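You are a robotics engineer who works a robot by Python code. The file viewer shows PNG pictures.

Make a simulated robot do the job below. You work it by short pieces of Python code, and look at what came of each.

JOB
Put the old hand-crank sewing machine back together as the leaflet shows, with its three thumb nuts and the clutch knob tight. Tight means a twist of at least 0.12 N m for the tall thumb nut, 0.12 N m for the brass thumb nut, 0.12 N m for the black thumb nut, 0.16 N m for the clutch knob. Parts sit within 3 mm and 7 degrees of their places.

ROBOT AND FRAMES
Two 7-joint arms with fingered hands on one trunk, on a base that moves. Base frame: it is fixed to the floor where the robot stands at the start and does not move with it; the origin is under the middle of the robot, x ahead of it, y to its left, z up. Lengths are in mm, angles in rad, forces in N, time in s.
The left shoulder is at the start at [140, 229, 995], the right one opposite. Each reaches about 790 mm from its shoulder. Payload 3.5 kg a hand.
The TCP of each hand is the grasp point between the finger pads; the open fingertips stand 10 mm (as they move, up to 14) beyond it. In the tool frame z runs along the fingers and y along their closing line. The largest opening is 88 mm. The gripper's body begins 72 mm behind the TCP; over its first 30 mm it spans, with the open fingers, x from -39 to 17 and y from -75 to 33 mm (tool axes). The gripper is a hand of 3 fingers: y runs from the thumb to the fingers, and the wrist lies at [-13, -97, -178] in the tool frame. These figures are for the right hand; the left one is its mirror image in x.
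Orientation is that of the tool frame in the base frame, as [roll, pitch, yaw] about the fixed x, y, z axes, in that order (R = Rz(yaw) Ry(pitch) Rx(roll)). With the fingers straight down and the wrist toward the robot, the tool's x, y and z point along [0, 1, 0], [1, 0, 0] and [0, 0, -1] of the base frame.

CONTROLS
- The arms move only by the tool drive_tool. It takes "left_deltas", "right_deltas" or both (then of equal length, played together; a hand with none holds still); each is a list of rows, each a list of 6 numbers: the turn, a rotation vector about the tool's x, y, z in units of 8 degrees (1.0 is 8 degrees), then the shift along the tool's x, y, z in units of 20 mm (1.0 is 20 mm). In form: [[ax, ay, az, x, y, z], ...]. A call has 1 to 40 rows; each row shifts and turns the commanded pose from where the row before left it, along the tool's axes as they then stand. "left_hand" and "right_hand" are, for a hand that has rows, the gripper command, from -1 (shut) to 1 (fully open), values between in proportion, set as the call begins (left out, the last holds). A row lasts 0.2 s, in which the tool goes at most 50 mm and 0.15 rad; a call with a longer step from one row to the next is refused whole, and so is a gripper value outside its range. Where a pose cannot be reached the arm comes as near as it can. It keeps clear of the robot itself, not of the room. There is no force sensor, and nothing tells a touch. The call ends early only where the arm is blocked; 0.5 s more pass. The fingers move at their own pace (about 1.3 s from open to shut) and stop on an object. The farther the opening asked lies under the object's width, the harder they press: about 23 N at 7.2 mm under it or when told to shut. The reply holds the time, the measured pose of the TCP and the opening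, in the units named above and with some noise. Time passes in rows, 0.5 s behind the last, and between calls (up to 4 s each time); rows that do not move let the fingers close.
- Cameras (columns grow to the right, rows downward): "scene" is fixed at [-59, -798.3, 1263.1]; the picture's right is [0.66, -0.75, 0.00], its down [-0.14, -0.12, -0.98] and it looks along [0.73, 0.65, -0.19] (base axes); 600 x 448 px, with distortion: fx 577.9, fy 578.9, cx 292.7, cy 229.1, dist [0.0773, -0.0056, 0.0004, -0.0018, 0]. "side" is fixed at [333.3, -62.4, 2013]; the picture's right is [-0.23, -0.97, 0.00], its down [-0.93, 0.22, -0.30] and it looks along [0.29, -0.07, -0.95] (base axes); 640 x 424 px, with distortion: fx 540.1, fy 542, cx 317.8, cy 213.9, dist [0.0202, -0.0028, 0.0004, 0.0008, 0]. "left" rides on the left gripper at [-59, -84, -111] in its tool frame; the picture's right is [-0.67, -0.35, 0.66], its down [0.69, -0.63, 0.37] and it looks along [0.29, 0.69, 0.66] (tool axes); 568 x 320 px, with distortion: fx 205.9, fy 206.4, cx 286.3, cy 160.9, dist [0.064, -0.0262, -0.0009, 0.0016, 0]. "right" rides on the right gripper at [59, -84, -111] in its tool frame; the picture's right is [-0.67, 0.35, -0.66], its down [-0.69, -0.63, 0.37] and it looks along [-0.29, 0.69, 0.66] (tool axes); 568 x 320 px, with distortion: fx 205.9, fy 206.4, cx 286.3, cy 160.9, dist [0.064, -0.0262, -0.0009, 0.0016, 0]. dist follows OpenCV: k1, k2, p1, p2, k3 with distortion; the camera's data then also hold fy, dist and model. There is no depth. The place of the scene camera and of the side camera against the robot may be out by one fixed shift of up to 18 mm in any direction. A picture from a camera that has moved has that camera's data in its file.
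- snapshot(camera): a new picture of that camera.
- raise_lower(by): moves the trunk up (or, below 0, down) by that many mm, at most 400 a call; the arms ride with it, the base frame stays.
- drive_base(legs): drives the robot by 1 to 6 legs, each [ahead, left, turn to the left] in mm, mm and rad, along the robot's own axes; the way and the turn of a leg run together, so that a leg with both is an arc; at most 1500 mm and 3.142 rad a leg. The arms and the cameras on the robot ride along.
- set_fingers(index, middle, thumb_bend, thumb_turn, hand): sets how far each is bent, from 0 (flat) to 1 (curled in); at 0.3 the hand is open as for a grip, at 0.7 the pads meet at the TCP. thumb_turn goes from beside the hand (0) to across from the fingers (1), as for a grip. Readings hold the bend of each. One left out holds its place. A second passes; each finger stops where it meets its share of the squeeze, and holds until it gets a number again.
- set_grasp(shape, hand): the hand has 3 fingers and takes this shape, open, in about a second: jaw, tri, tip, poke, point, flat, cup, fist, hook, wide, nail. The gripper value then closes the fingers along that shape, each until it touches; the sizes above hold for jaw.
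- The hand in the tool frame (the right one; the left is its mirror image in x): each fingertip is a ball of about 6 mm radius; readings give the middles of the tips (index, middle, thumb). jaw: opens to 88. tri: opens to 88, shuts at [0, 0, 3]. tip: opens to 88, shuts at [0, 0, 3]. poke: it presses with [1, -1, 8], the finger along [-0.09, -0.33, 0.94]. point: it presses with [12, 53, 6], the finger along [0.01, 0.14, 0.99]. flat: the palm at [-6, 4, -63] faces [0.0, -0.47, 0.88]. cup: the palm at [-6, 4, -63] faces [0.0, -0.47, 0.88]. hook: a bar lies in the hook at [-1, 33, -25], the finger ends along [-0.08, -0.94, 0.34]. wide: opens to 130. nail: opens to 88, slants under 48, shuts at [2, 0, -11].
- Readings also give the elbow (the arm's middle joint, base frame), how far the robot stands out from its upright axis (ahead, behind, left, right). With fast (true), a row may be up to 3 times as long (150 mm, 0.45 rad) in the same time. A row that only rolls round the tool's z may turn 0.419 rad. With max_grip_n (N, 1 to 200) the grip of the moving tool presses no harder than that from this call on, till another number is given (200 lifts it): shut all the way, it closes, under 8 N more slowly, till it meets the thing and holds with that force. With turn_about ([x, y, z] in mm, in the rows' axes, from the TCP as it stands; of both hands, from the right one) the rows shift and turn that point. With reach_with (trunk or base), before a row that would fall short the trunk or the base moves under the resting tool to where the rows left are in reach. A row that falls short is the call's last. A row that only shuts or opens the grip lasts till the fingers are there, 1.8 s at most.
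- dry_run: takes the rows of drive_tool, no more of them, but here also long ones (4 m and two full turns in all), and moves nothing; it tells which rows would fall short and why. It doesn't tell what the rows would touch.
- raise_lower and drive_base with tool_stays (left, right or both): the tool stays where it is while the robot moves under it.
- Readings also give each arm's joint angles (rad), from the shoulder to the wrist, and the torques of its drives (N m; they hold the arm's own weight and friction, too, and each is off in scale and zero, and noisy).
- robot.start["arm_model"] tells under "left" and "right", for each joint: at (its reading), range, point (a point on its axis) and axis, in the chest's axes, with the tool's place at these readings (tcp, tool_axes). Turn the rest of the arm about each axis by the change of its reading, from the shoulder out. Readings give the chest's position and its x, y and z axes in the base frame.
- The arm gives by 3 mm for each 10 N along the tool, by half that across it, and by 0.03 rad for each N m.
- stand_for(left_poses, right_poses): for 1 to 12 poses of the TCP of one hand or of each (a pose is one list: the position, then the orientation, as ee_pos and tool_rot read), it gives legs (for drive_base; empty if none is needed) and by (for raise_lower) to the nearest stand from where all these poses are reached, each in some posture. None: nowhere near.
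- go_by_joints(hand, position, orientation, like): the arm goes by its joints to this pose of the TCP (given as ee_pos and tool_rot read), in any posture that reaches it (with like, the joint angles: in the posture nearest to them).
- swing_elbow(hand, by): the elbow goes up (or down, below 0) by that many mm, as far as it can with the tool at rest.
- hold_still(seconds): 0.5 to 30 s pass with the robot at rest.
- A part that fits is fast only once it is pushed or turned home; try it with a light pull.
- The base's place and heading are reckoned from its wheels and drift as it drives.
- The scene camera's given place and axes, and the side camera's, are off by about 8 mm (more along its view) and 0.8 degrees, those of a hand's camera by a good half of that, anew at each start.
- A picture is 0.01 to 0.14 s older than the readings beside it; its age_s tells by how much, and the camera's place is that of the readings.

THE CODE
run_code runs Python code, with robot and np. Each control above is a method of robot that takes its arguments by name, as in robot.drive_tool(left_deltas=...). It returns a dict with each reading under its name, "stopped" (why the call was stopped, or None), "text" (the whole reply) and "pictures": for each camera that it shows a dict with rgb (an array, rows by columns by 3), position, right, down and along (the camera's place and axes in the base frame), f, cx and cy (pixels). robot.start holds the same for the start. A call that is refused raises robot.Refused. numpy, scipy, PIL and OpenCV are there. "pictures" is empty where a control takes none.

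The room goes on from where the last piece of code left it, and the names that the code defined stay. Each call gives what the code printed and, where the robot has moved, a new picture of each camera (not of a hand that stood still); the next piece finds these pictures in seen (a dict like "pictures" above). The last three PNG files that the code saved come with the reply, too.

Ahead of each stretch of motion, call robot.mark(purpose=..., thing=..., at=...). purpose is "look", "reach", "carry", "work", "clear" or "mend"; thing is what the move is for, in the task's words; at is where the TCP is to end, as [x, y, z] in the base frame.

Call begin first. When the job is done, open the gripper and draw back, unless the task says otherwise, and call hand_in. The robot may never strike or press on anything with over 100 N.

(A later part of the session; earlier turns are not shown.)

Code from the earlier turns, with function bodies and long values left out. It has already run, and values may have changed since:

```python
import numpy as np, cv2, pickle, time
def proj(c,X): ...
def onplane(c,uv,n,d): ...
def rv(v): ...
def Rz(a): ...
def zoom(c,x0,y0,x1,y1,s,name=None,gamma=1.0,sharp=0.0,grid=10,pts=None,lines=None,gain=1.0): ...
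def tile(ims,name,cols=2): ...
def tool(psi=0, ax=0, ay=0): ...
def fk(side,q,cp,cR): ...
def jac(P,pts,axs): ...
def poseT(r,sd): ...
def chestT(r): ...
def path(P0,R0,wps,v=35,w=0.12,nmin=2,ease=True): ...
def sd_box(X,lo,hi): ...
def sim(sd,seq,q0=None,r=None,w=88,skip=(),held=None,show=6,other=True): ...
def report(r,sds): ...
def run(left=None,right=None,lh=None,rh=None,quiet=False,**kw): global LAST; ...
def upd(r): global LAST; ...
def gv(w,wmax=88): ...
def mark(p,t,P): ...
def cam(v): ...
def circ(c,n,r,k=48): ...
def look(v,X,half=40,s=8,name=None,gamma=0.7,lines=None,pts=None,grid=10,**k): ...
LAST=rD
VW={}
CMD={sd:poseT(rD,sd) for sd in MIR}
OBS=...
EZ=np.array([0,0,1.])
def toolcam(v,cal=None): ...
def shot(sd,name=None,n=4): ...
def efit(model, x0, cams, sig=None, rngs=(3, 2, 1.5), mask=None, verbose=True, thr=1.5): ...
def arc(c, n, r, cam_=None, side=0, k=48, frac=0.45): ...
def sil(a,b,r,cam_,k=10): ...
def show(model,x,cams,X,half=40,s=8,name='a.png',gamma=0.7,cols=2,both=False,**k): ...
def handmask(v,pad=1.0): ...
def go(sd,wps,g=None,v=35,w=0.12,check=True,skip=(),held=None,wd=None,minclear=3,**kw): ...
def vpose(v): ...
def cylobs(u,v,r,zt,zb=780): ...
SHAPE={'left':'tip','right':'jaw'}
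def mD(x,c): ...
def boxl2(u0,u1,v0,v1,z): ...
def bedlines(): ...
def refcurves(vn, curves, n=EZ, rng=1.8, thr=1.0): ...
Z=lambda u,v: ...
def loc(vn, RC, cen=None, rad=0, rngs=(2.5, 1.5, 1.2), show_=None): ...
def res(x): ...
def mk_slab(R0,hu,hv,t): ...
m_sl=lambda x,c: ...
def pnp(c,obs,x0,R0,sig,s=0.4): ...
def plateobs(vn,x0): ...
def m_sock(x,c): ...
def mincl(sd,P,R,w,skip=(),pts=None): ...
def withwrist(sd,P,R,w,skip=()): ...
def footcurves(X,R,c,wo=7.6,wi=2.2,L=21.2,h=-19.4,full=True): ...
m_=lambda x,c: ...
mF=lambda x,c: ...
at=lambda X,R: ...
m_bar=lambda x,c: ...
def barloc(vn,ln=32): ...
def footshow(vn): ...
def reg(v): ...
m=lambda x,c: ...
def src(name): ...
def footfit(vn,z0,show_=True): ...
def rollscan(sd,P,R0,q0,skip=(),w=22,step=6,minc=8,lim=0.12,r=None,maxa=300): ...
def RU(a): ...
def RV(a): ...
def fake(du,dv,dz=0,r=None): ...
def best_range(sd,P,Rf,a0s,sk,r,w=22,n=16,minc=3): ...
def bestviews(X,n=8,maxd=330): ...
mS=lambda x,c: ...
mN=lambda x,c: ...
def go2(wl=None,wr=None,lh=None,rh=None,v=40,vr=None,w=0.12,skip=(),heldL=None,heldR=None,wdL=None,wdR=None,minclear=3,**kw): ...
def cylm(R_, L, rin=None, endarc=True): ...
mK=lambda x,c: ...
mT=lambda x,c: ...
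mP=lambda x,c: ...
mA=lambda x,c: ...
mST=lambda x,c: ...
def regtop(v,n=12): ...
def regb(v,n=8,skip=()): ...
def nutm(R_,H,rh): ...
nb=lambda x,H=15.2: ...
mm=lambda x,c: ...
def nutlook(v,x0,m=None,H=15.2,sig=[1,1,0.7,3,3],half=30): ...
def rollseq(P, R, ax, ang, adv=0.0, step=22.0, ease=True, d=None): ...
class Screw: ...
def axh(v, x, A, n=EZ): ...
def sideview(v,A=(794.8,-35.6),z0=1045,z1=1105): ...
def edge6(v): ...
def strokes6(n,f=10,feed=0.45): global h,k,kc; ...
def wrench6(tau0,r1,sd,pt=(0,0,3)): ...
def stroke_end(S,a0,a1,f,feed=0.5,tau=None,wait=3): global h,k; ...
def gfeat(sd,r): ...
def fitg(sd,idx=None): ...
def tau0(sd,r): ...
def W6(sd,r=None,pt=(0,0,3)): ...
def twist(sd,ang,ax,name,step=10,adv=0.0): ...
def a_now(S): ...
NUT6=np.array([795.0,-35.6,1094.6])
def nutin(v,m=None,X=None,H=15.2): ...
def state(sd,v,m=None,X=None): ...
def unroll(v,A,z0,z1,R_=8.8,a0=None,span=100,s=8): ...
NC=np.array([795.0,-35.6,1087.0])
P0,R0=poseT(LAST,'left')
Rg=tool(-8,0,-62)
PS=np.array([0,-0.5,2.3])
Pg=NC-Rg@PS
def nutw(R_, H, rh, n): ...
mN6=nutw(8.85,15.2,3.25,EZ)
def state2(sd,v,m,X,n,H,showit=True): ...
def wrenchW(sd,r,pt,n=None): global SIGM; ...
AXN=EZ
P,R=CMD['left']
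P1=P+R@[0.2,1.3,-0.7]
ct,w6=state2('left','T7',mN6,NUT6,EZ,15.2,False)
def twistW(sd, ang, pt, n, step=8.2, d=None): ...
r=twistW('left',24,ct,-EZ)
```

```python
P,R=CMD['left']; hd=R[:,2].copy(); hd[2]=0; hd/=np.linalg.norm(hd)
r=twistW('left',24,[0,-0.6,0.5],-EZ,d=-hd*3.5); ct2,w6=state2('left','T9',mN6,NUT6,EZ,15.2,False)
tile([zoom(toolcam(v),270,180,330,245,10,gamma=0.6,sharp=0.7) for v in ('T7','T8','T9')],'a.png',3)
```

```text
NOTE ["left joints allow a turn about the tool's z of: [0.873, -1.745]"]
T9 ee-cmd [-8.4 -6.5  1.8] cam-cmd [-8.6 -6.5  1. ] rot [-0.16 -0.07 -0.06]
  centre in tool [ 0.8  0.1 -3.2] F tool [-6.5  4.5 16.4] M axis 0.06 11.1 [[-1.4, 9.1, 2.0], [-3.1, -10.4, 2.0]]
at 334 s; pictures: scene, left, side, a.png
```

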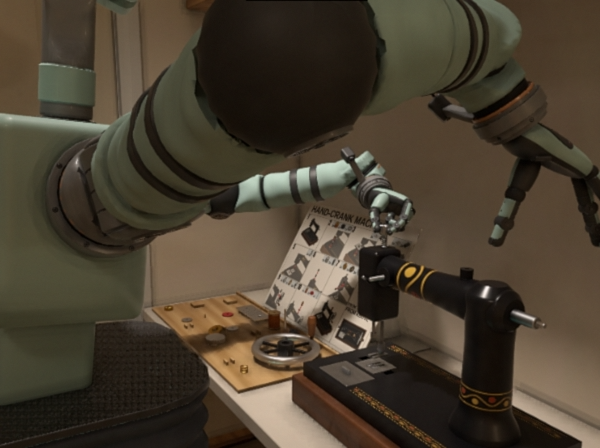

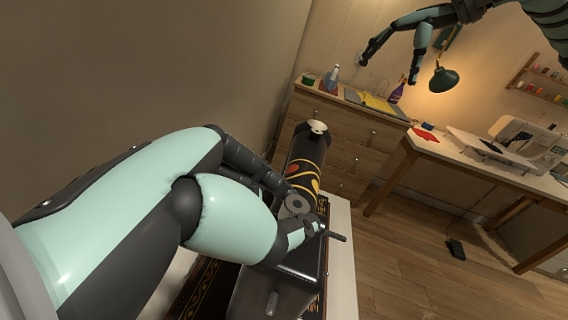

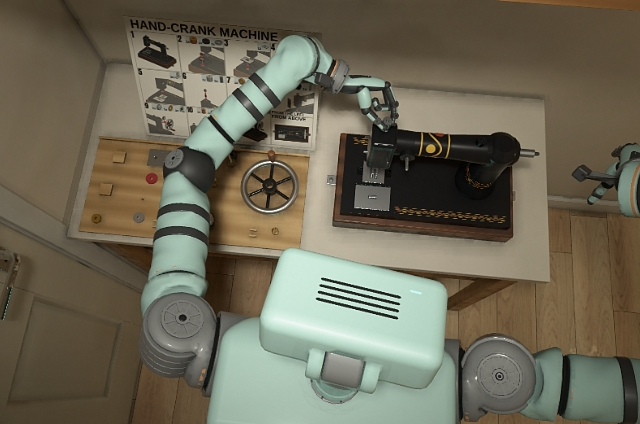

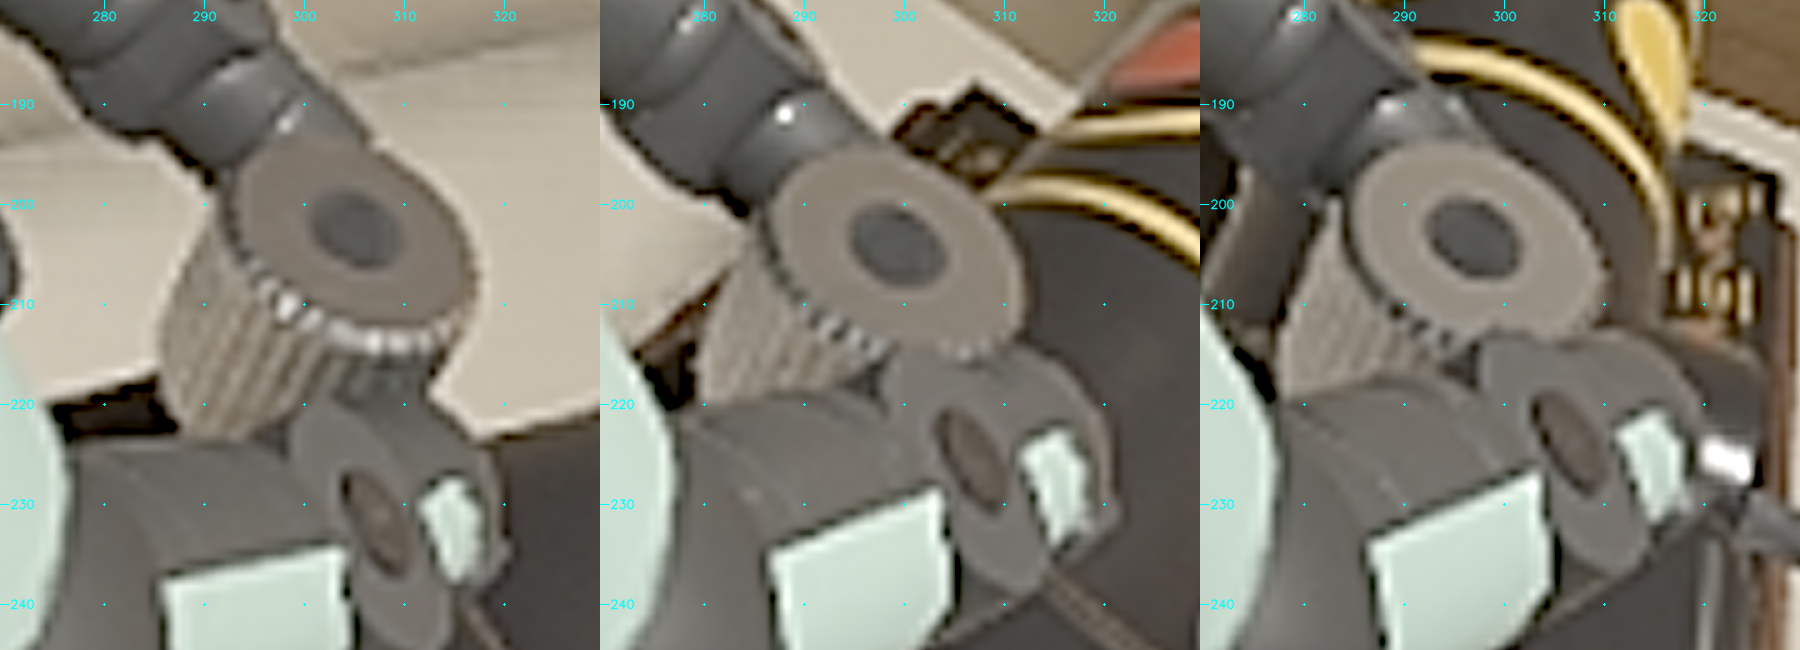

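```python
def knurl(v,m,X,n,R_,H,e1=None,Ns=(30,32,36,40),zr=(2.5,12.5),span=55,pad=0.9,ret=False):
    c=cam(v); c['mask']=handmask(v,0.7); x=efit(m,X,[c],[1.5,1.5,.4] if abs(n[2])>.9 else [1,1,1],(4,2,1.5),verbose=False); n=np.array(n,float)
    e1=np.array(e1 if e1 is not None else [1,0,0.]); e2=np.cross(n,e1); mk=handmask(v,pad)
    p=proj(c,x); ys,xs_=np.mgrid[int(p[1])-35:int(p[1])+35,int(p[0])-35:int(p[0])+35]; uv=np.c_[xs_.ravel(),ys.ravel()].astype(float)
    D=np.array([onplane(c,u,c['along'],(c['position']+c['along'])@c['along']) for u in uv])-c['position']; o=c['position']-x
    Dp=D-np.outer(D@n,n); op=o-n*(o@n); a=(Dp**2).sum(1); b=Dp@op; cc=op@op-(R_-0.15)**2; ds=b*b-a*cc; ok=ds>0
    t=(-b-np.sqrt(np.where(ok,ds,0)))/a; Y=o+D*t[:,None]; z=-(Y@n); an=np.degrees(np.arctan2(Y@e2,Y@e1)); a0=np.degrees(np.arctan2(o@e2,o@e1)); da=(an-a0+180)%360-180
    ok&=(z>zr[0])&(z<zr[1])&(np.abs(da)<span)&(mk[ys.ravel().clip(0,319),xs_.ravel().clip(0,567)]==0)
    g=c['f32'].mean(2); g=(g-cv2.GaussianBlur(g,(0,0),1.5))[ys.ravel().clip(0,319),xs_.ravel().clip(0,567)]
    out=[]
    for N in Ns:
        s=(g[ok]*np.exp(-1j*N*np.radians(an[ok]))).sum()/np.sqrt((g[ok]**2).sum()*ok.sum()); out.append((N,round(abs(s),2),int(round(np.degrees(np.angle(s))))))
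    return out,int(ok.sum()),round(a0)
for v in ('T6','L117','L118','E124'):
    o,n_,a0=knurl(v,mN6,[795,-35.6,{'L117':1097.6,'L118':1097}.get(v,1094.6)],EZ,8.85,15.2,Ns=range(20,52)); print(v,n_,sorted(o,key=lambda t:-t[1])[:4])
```

```text
T6 242 [(30, np.float64(0.43), -63), (29, np.float64(0.42), 66), (31, np.float64(0.4), 169), (28, np.float64(0.34), -163)]
L117 213 [(30, np.float64(0.48), -128), (31, np.float64(0.47), -27), (29, np.float64(0.46), 129), (32, np.float64(0.43), 72)]
L118 207 [(30, np.float64(0.45), 11), (31, np.float64(0.45), 103), (29, np.float64(0.43), -81), (32, np.float64(0.4), -164)]
E124 171 [(30, np.float64(0.48), -118), (31, np.float64(0.48), 152), (32, np.float64(0.45), 62), (29, np.float64(0.44), -29)]
at 334 s; pictures: none, as the robot has not moved
```

```python
for v in ('E120','L120','E121','L122','T0','T1','T2','L123','E122','E123','E124','L125','T3','T4','T5','T6','T7','T8','T9'):
    z={'E120':1095.9,'L120':1095.9,'E121':1095.4,'L122':1095.3,'T0':1095.3,'T1':1095.2,'T2':1095.1,'L123':1095.1}.get(v,1094.6)
    o,n_,a0=knurl(v,mN6,[795,-35.6,z],EZ,8.85,15.2,Ns=(30,)); o2,n2,_=knurl(v,mN6,[795,-35.6,z],EZ,8.85,15.2,Ns=(30,),zr=(0.6,13),span=45,pad=1.0)
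    R=vpose(v)[1]; print(v,'hand psi %.0f'%np.degrees(np.arctan2(R[1,1],R[0,1])),'n',n_,o[0][1:],'|',n2,o2[0][1:])
```

```text
E120 hand psi -138 n 138 (np.float64(0.21), 28) | 148 (np.float64(0.29), 25)
L120 hand psi 40 n 210 (np.float64(0.34), 34) | 230 (np.float64(0.37), 34)
E121 hand psi -138 n 153 (np.float64(0.45), 171) | 117 (np.float64(0.49), 177)
L122 hand psi -50 n 203 (np.float64(0.4), 154) | 221 (np.float64(0.37), 157)
T0 hand psi -50 n 100 (np.float64(0.28), 39) | 97 (np.float64(0.17), 50)
T1 hand psi -80 n 106 (np.float64(0.12), -87) | 104 (np.float64(0.07), -103)
T2 hand psi -135 n 106 (np.float64(0.13), -46) | 107 (np.float64(0.09), -45)
L123 hand psi 40 n 209 (np.float64(0.48), -29) | 227 (np.float64(0.5), -28)
E122 hand psi -138 n 133 (np.float64(0.16), 50) | 139 (np.float64(0.14), 50)
E123 hand psi -138 n 153 (np.float64(0.45), 8) | 161 (np.float64(0.39), 12)
E124 hand psi -138 n 171 (np.float64(0.48), -118) | 181 (np.float64(0.47), -114)
L125 hand psi -50 n 203 (np.float64(0.35), -15) | 225 (np.float64(0.31), -14)
T3 hand psi -50 n 103 (np.float64(0.24), -111) | 101 (np.float64(0.2), -98)
T4 hand psi -64 n 100 (np.float64(0.22), -155) | 95 (np.float64(0.14), -117)
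T5 hand psi -78 n 113 (np.float64(0.17), -84) | 113 (np.float64(0.04), -102)
T6 hand psi -8 n 242 (np.float64(0.43), -63) | 245 (np.float64(0.36), -57)
T7 hand psi -8 n 128 (np.float64(0.48), -87) | 116 (np.float64(0.26), -77)
T8 hand psi -32 n 59 (np.float64(0.51), -150) | 50 (np.float64(0.09), -131)
T9 hand psi -56 n 56 (np.float64(0.44), 170) | 47 (np.float64(0.21), 178)
at 334 s; pictures: none, as the robot has not moved
```

```python
r=twistW('left',6.5,[0.8,0,-3.2],-EZ); ct2,w6=state2('left','T10',mN6,NUT6,EZ,15.2,False)
for v in ('T9','T10'): print(v,knurl(v,mN6,NUT6,EZ,8.85,15.2,Ns=(30,)),knurl(v,mN6,NUT6,EZ,8.85,15.2,Ns=(30,),zr=(0.6,13),span=60,pad=0.8))
tile([zoom(toolcam(v),272,185,317,230,16,gamma=0.7,sharp=1) for v in ('T9','T10')],'a.png',2)
```

```text
NOTE ["left joints allow a turn about the tool's z of: [0.524, -1.745]"]
T10 ee-cmd [-6.7 -3.9  1. ] cam-cmd [-8.5 -4.4  0.1] rot [-0.2  -0.28 -0.28]
  centre in tool [ 0.6  1.5 -1.6] F tool [-5.8  8.  14.6] M axis 0.07 11.0 [[0.0, 11.3, 3.8], [-2.7, -10.4, 2.1]]
T9 ([(30, np.float64(0.44), 170)], 56, 82) ([(30, np.float64(0.13), -176)], 148, 82)
T10 ([(30, np.float64(0.18), 137)], 85, 75) ([(30, np.float64(0.12), 152)], 184, 75)
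at 335 s; pictures: scene, left, side, a.png
```

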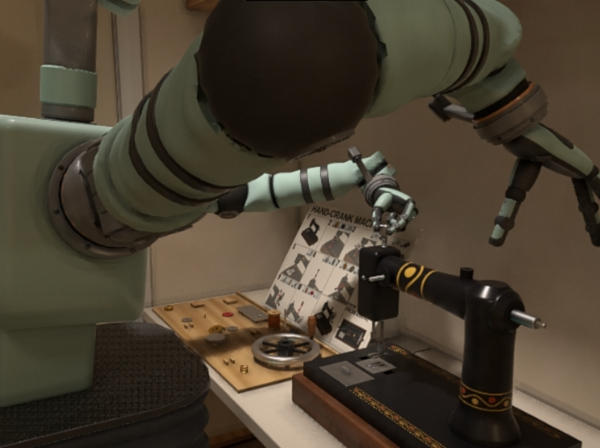

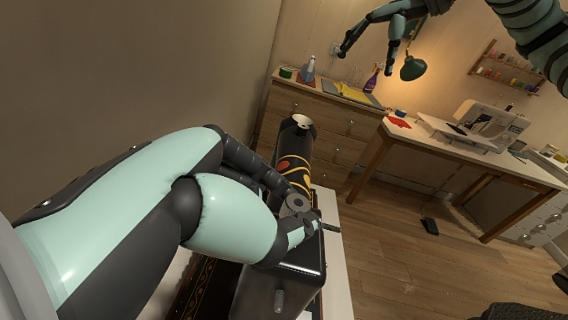

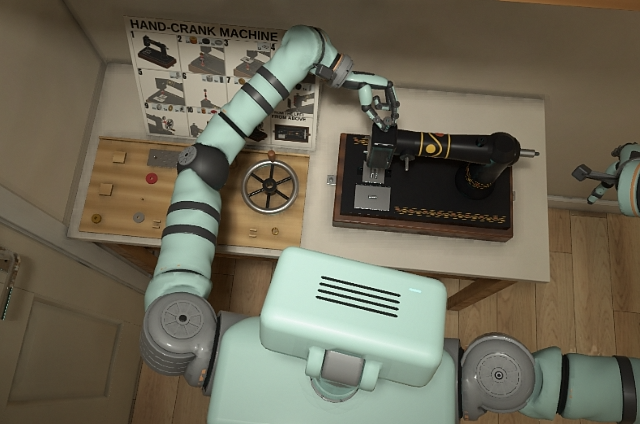

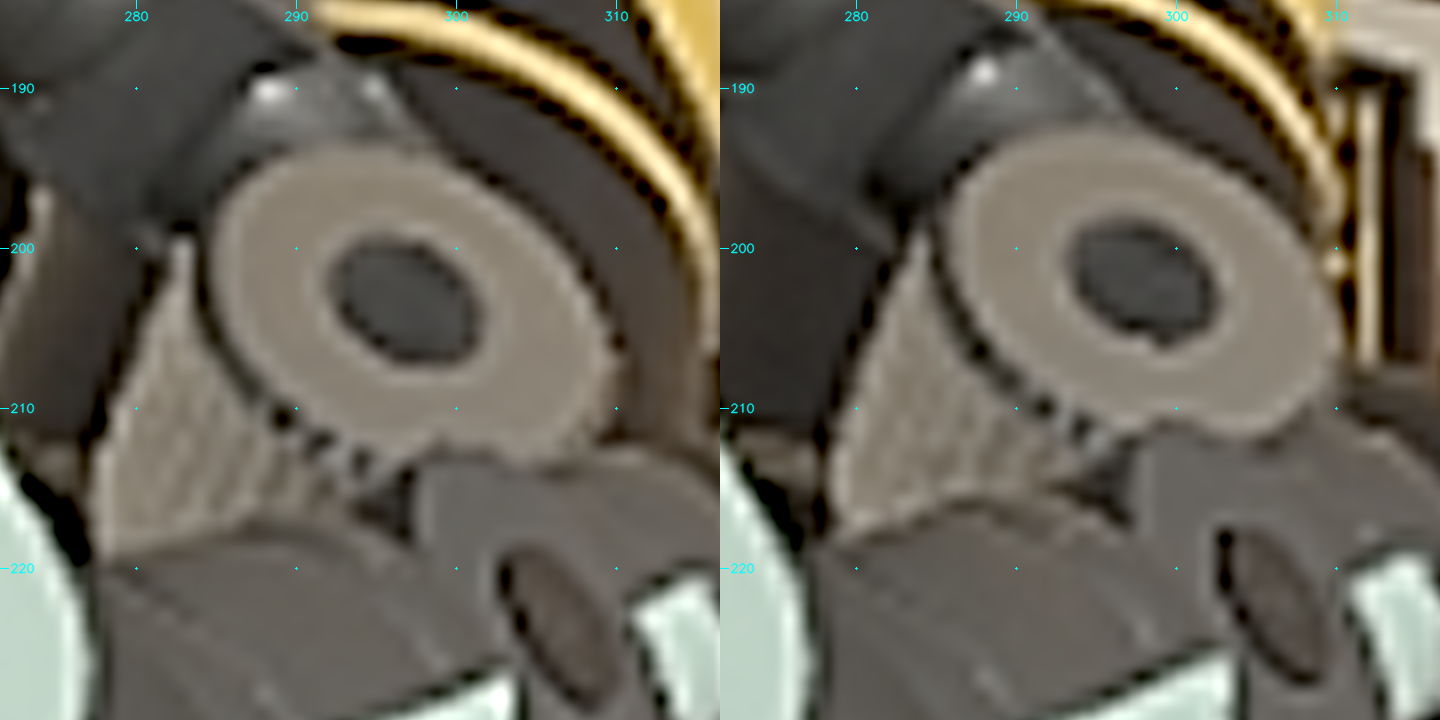

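```python
P,R=CMD['left']; rb=LAST; w0=wrenchW('left',rb,ct2)
r=run(left=[(P+[0,0,5],R),(P+[0,0,10],R)],quiet=True); ct3,w6=state2('left','T11',mN6,NUT6,EZ,15.2,False)
dn=R.T@[0,0,-1.]
def rel(r_,ct): return [round(float((np.array(t)-ct)@dn),1) for t in r_['left_fingertips'][::2]]
print('Fz before %.1f now %.1f'%(w0[2],w6[2]),'tips below centre',rel(rb,ct2),rel(r,ct3),'hand z',poseT(rb,'left')[0][2],poseT(r,'left')[0][2])
tile([zoom(toolcam(v),270,180,330,245,12,gamma=0.6,sharp=0.7) for v in ('T10','T11')],'a.png',2)
```

```text
NOTE ["left joints allow a turn about the tool's z of: [0.524, -1.571]"]
T11 ee-cmd [-9.2 -4.4 -3.5] cam-cmd [-8.1 -3.5 -4.4] rot [ 0.07 -0.28 -0.17]
  centre in tool [5.  1.7 0.7] F tool [ 5.   3.7 20.4] M axis -0.05 10.6 [[0.0, 11.3, 3.8], [-0.6, -10.0, 1.8]]
Fz before -1.8 now -14.1 tips below centre [2.1, -1.1] [-2.9, -4.4] hand z 1086.9 1092.4
at 336 s; pictures: scene, left, side, a.png
```

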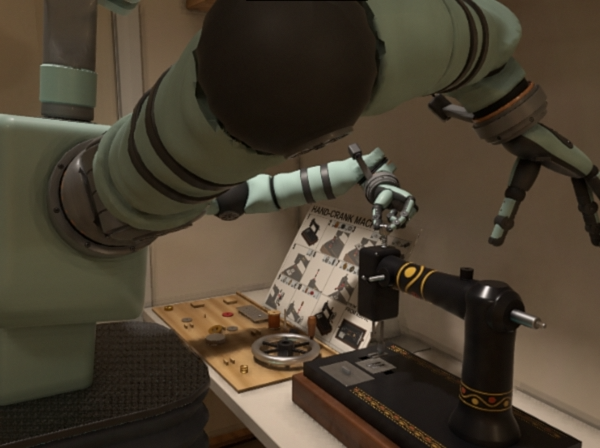

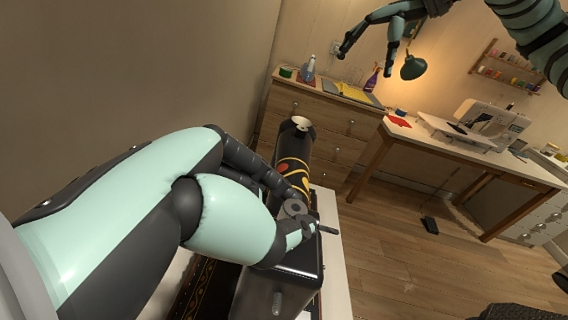

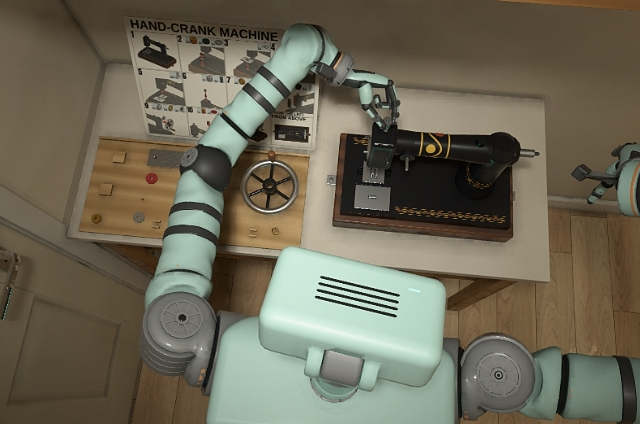

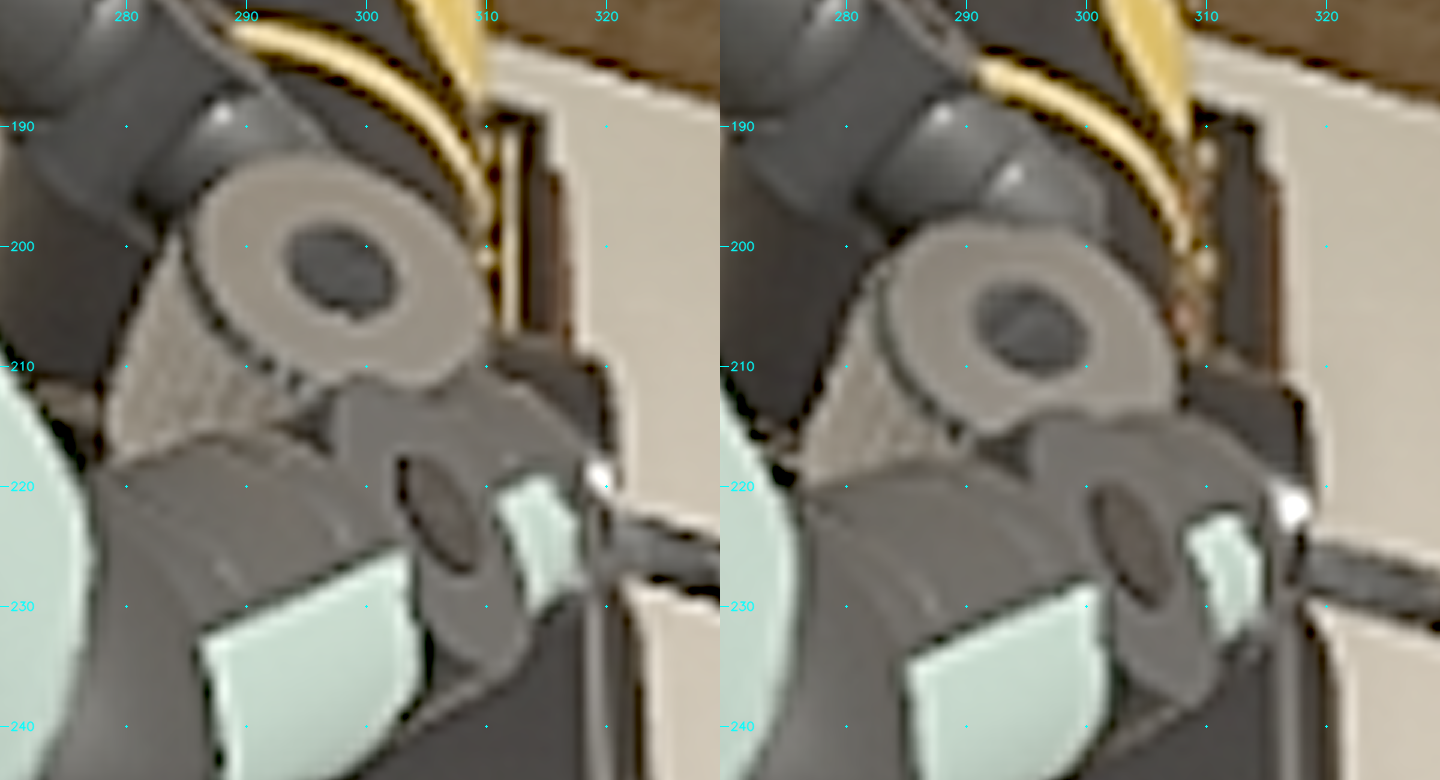

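```python
r=run(left=[CMD['left']],quiet=True); ct4,w6=state2('left','T12',mN6,NUT6,EZ,15.2,False)
print('Fz now %.1f'%w6[2],'tips below centre',rel(r,ct4),'hand z',poseT(r,'left')[0][2])
tile([zoom(toolcam(v),270,180,330,245,12,gamma=0.6,sharp=0.7) for v in ('T11','T12')],'a.png',2)
```

```text
NOTE ["left joints allow a turn about the tool's z of: [0.524, -1.571]"]
T12 ee-cmd [-9.2 -4.4 -3.4] cam-cmd [-8.1 -3.5 -4.4] rot [ 0.07 -0.23 -0.18]
  centre in tool [5.  1.7 0.7] F tool [ 4.9  3.  20.2] M axis -0.10 10.6 [[0.0, 11.3, 3.8], [-0.6, -10.0, 1.8]]
Fz now -13.8 tips below centre [-3.0, -4.4] hand z 1092.5
at 336 s; pictures: scene, side, a.png
```

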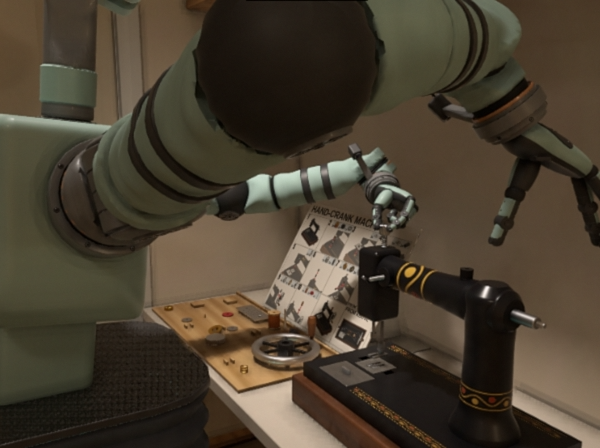

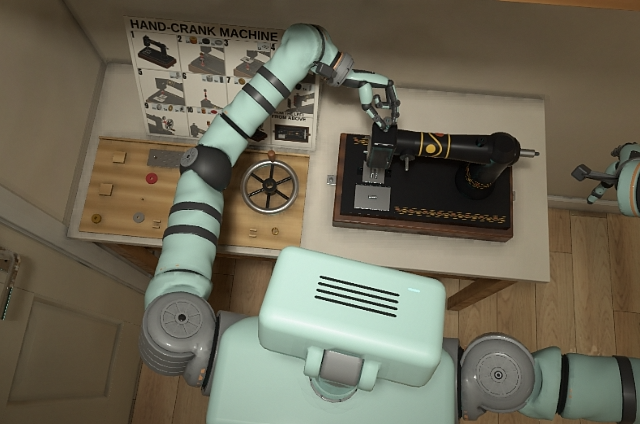

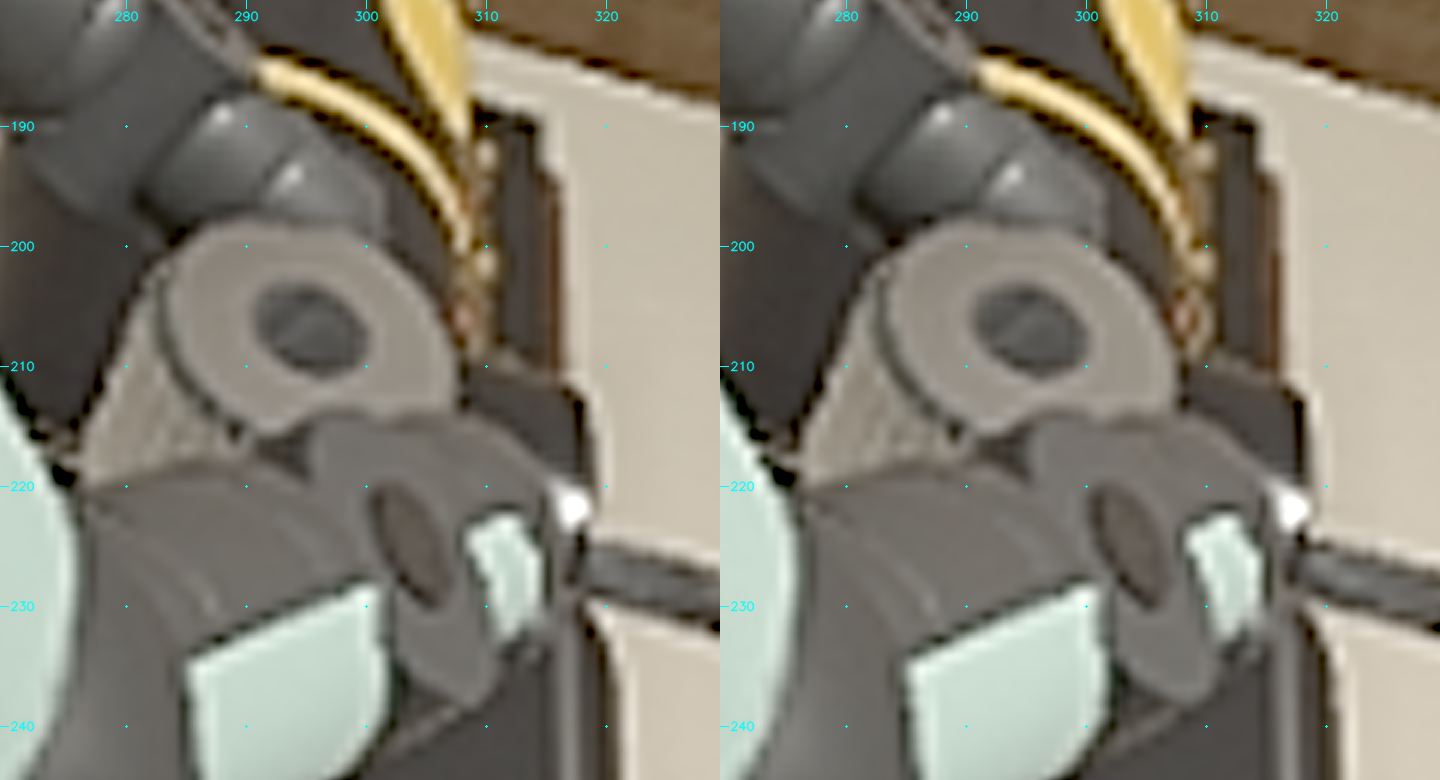

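```python
P0,R0=poseT(LAST,'left')
for psi,ay in ((-8,-85),(0,-85),(-8,-78)):
    Rg=tool(psi,0,ay); Pg=NC-Rg@[0,-0.5,-1.0]
    s_=path(P0,R0,[(Pg,Rg)],v=25)
    q,wo,Q=sim('left',s_,w=32,show=5)
    tw=[(NC-Rz(-a)@Rg@[0,-0.5,-1.],Rz(-a)@Rg) for a in range(0,50,8)]
    q2,wo,Q=sim('left',tw,q0=q,w=16,show=7,skip=('nut6',))
```

```text
left 10 rows ikerr 0.2 q [ 0.78  0.55 -0.65  1.87  1.09 -0.53  1.62] elbow [568. 377. 999.] | tips/nut6 6@9, fingers/nut6 7@9, upper/chest 9@0, tips/topstud 11@9, fingers/topstud 12@9
left 7 rows ikerr 0.2 q [ 1.15  0.32 -0.58  0.95  2.74 -1.59  0.59] elbow [ 637.  282. 1067.] | tips/topstud 4@1, fingers/topstud 6@0, upper/chest 9@6, fingers/head 15@0, tips/head 24@0, tips/marm 31@6, palm/head 33@3
left 11 rows ikerr 0.2 q [ 0.68  0.42 -0.55  1.95  0.79 -0.7   1.84] elbow [545. 350. 964.] | tips/nut6 6@10, fingers/nut6 7@10, upper/chest 9@0, tips/topstud 11@10, fingers/topstud 12@10
left 7 rows ikerr 0.2 q [ 1.11  0.47 -0.74  1.16  2.74 -1.25  0.49] elbow [ 632.  325. 1067.] | tips/topstud 4@2, fingers/topstud 6@1, upper/chest 10@6, fingers/head 15@1, tips/head 24@0, tips/marm 32@6, palm/head 33@4
left 10 rows ikerr 0.2 q [ 0.85  0.6  -0.68  1.89  1.07 -0.64  1.71] elbow [ 582.  384. 1019.] | tips/nut6 6@9, fingers/nut6 7@9, upper/chest 9@0, tips/topstud 11@9, fingers/topstud 12@9
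left 7 rows ikerr 0.2 q [ 1.22  0.41 -0.75  0.99  2.79 -1.5   0.5 ] elbow [ 646.  298. 1091.] | tips/topstud 4@5, fingers/topstud 6@4, upper/chest 9@6, fingers/head 19@1, tips/head 23@0, tips/marm 31@6, fingers/marm 33@6
at 336 s; pictures: none, as the robot has not moved
```

```python
mark('reach','tall thumb nut: level pinch',NC)
P,R=CMD['left']; b=np.array([-3.0,-0.6,2.0])
Pn=NC-R@[0,-0.5,-0.5]-b
Rg=tool(-6,0,-82); PS=np.array([0,-0.5,-1.0]); Pg=NC-[0,0,0.5]-Rg@PS-b
s_=[(P+[0,0,-3],R),((P+Pn)/2,R),(Pn,R)]+path(Pn,R,[(Pg,Rg)],v=14,w=0.135)
r=run(left=s_,lh=gv(31),max_grip_n=200,quiet=True)
ct,w6=state2('left','T13',mN6,NUT6,EZ,15.2); print(knurl('T13',mN6,NUT6,EZ,8.85,15.2,Ns=(30,)),SIGM); report(r,['left'])
```

```text
NOTE ["left joints allow a turn about the tool's z of: [0.349, -2.094]"]
T13 ee-cmd [-3.1  0.8  1.6] cam-cmd [-3.6  1.4  1. ] rot [ 0.03  0.03 -0.16]
  centre in tool [-1.  -0.6 -0.8] F tool [-0.2 -1.  -0.6] M axis 0.08 34.1 [[0.2, 21.8, 3.0], [-0.4, -22.3, 2.1]]
([(30, np.float64(0.08), -44)], 321, 119) 0.2391846124444662
left P [ 795.3  -35.2 1086. ] err [-3.1  0.8  1.6] rot [ 0.3 -0.  -0.2] w 34.1 q [ 0.72  0.44 -0.53  1.92  1.05 -0.74  1.63] elb [558. 359. 975.] stop None
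at 339 s; pictures: scene, left, side, a.png
```

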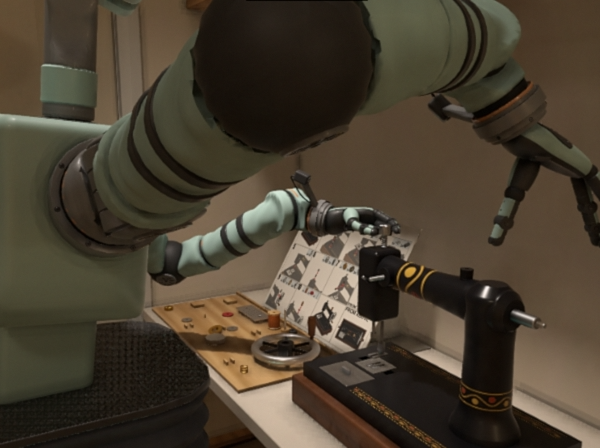

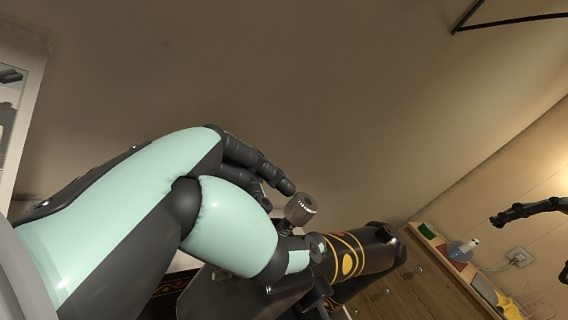

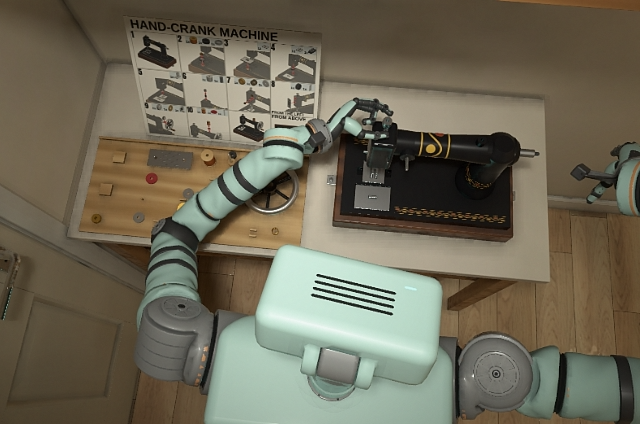

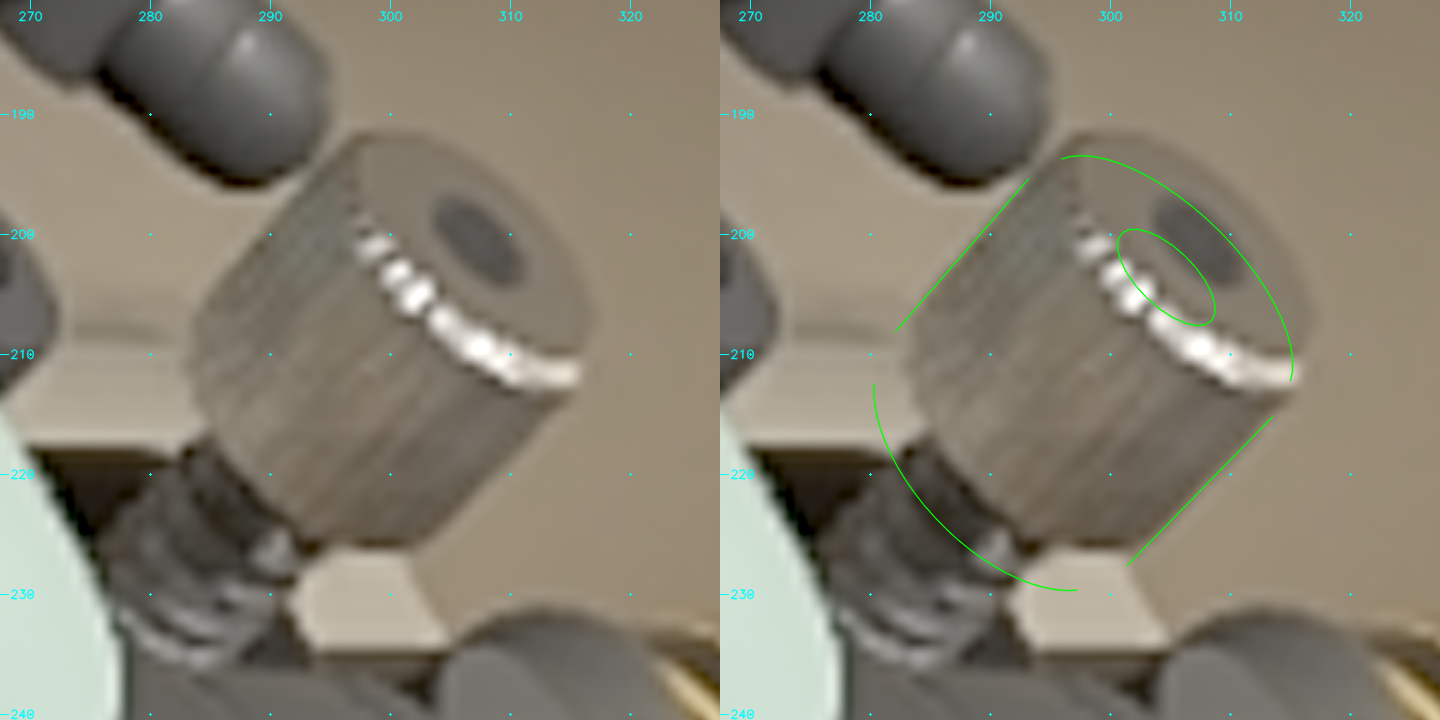

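```python
for v in ['T10','T11','T12','T13']:
    if v in VW: print(v,vpose(v)[0].round(1),VW[v].get('dP'),VW[v]['r']['left_width'],VW[v]['r'].get('time'))
shot('left','T14',8); shot('scene','C23',24)
ims=[]
for v in ['T11','T12','T14']:
    c=cam(v); ims.append(look(c,NUT6-[0,0,15],45,7,None,0.6,[L for L in mN6(NUT6,c)]))
    ims.append(look(c,NUT6-[0,0,15],45,7,None,0.6))
tile(ims,'a.png',2)
ims=[look(v,NUT6-[0,0,15],25,12,None,0.7) for v in ['C21','C22','C23']]
tile(ims,'b.png',3)
```

```text
T10 [ 793.3  -35.2 1086.5] None 11.0 None
T11 [ 792.3  -35.  1092. ] None 10.6 None
T12 [ 792.3  -35.  1092. ] None 10.6 None
T13 [ 795.   -34.9 1085.7] None 34.1 None
T14 ee-cmd [-3.1  0.8  1.6] cam-cmd [-3.6  1.4  1. ] rot [ 0.03  0.03 -0.16]
at 339 s; pictures: a.png, b.png
```

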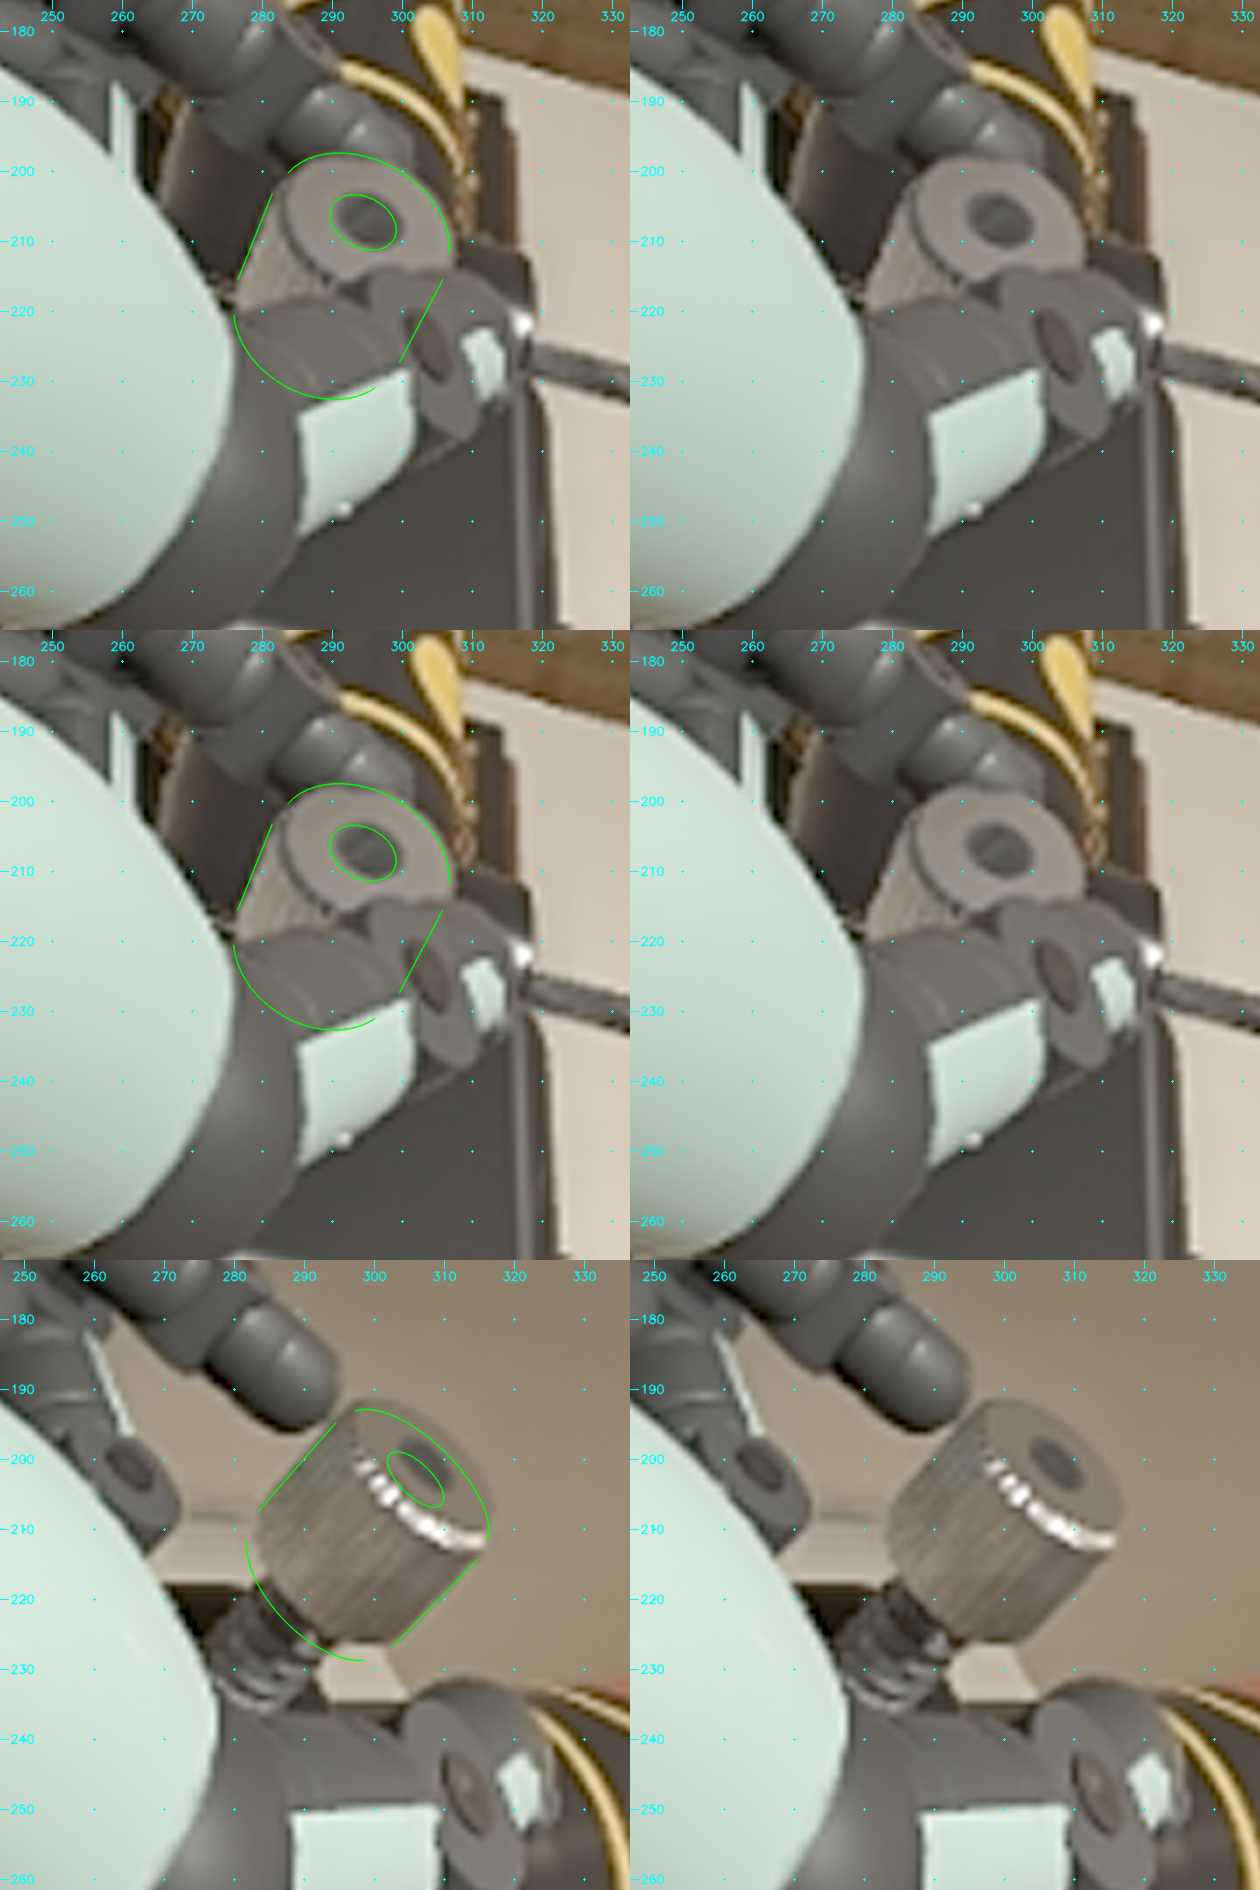

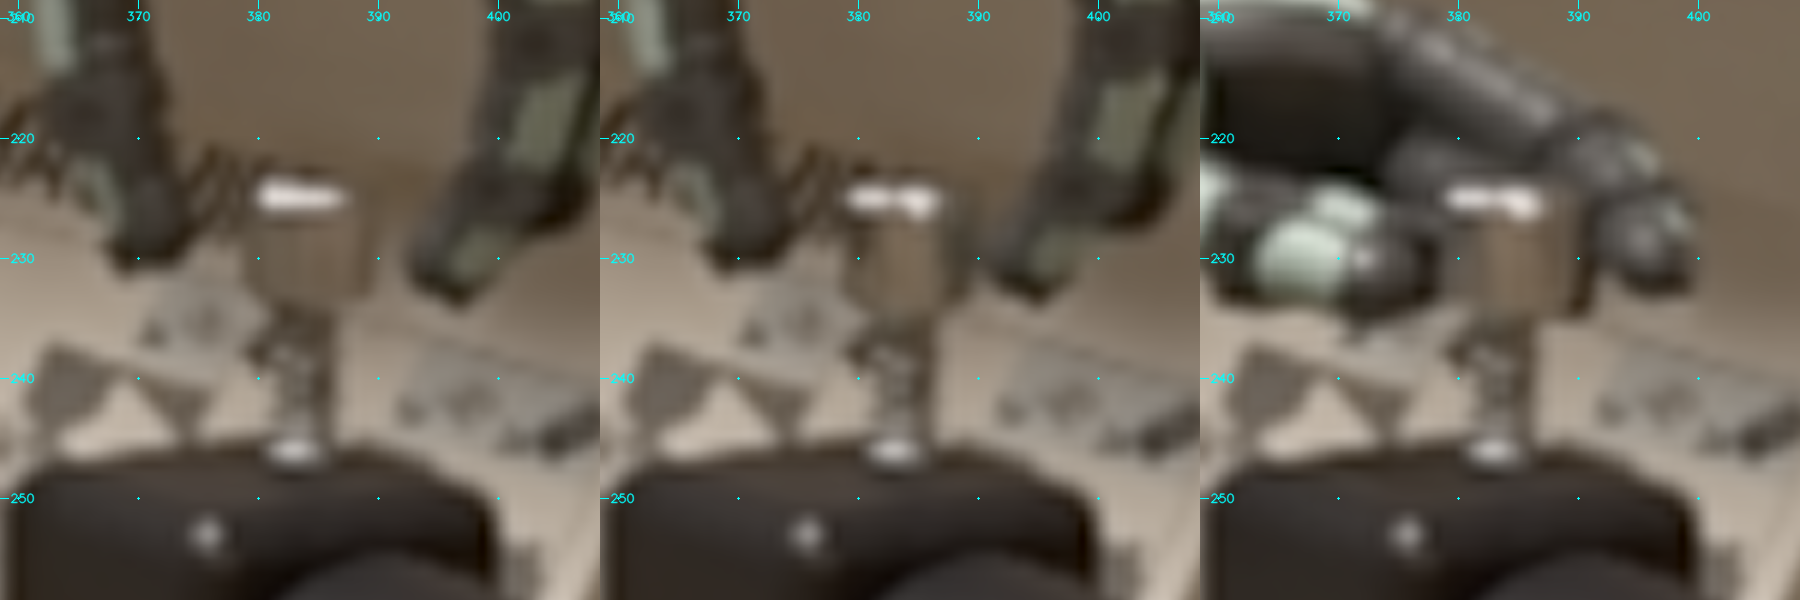

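```python
shot('left','T14',24)
c=cam('T14'); c['mask']=handmask('T14',0.7)
x=efit(mN6,NUT6+[0,0,1.5],[c],[1.5,1.5,3],(4,3,2,1.5))
L=[circ(np.r_[x[:2],z],EZ,5,24) for z in (x[2]-15.2,x[2]-20,x[2]-25,x[2]-30)]
tile([look(c,x-[0,0,20],25,18,None,0.45,sharp=1.0),look(c,x-[0,0,20],25,18,None,0.45,list(mN6(x,c))+L)],'a.png',2)
zoom(c,0,0,568,320,3,'b.png',0.7,grid=50);
```

```text
T14 ee-cmd [-3.1  0.8  1.6] cam-cmd [-3.6  1.4  1. ] rot [ 0.03  0.03 -0.16]
fit [ 795.34  -35.67 1096.22] +- [0.4  0.68 0.44] n 93 med px 0.13
at 339 s; pictures: a.png, b.png
```

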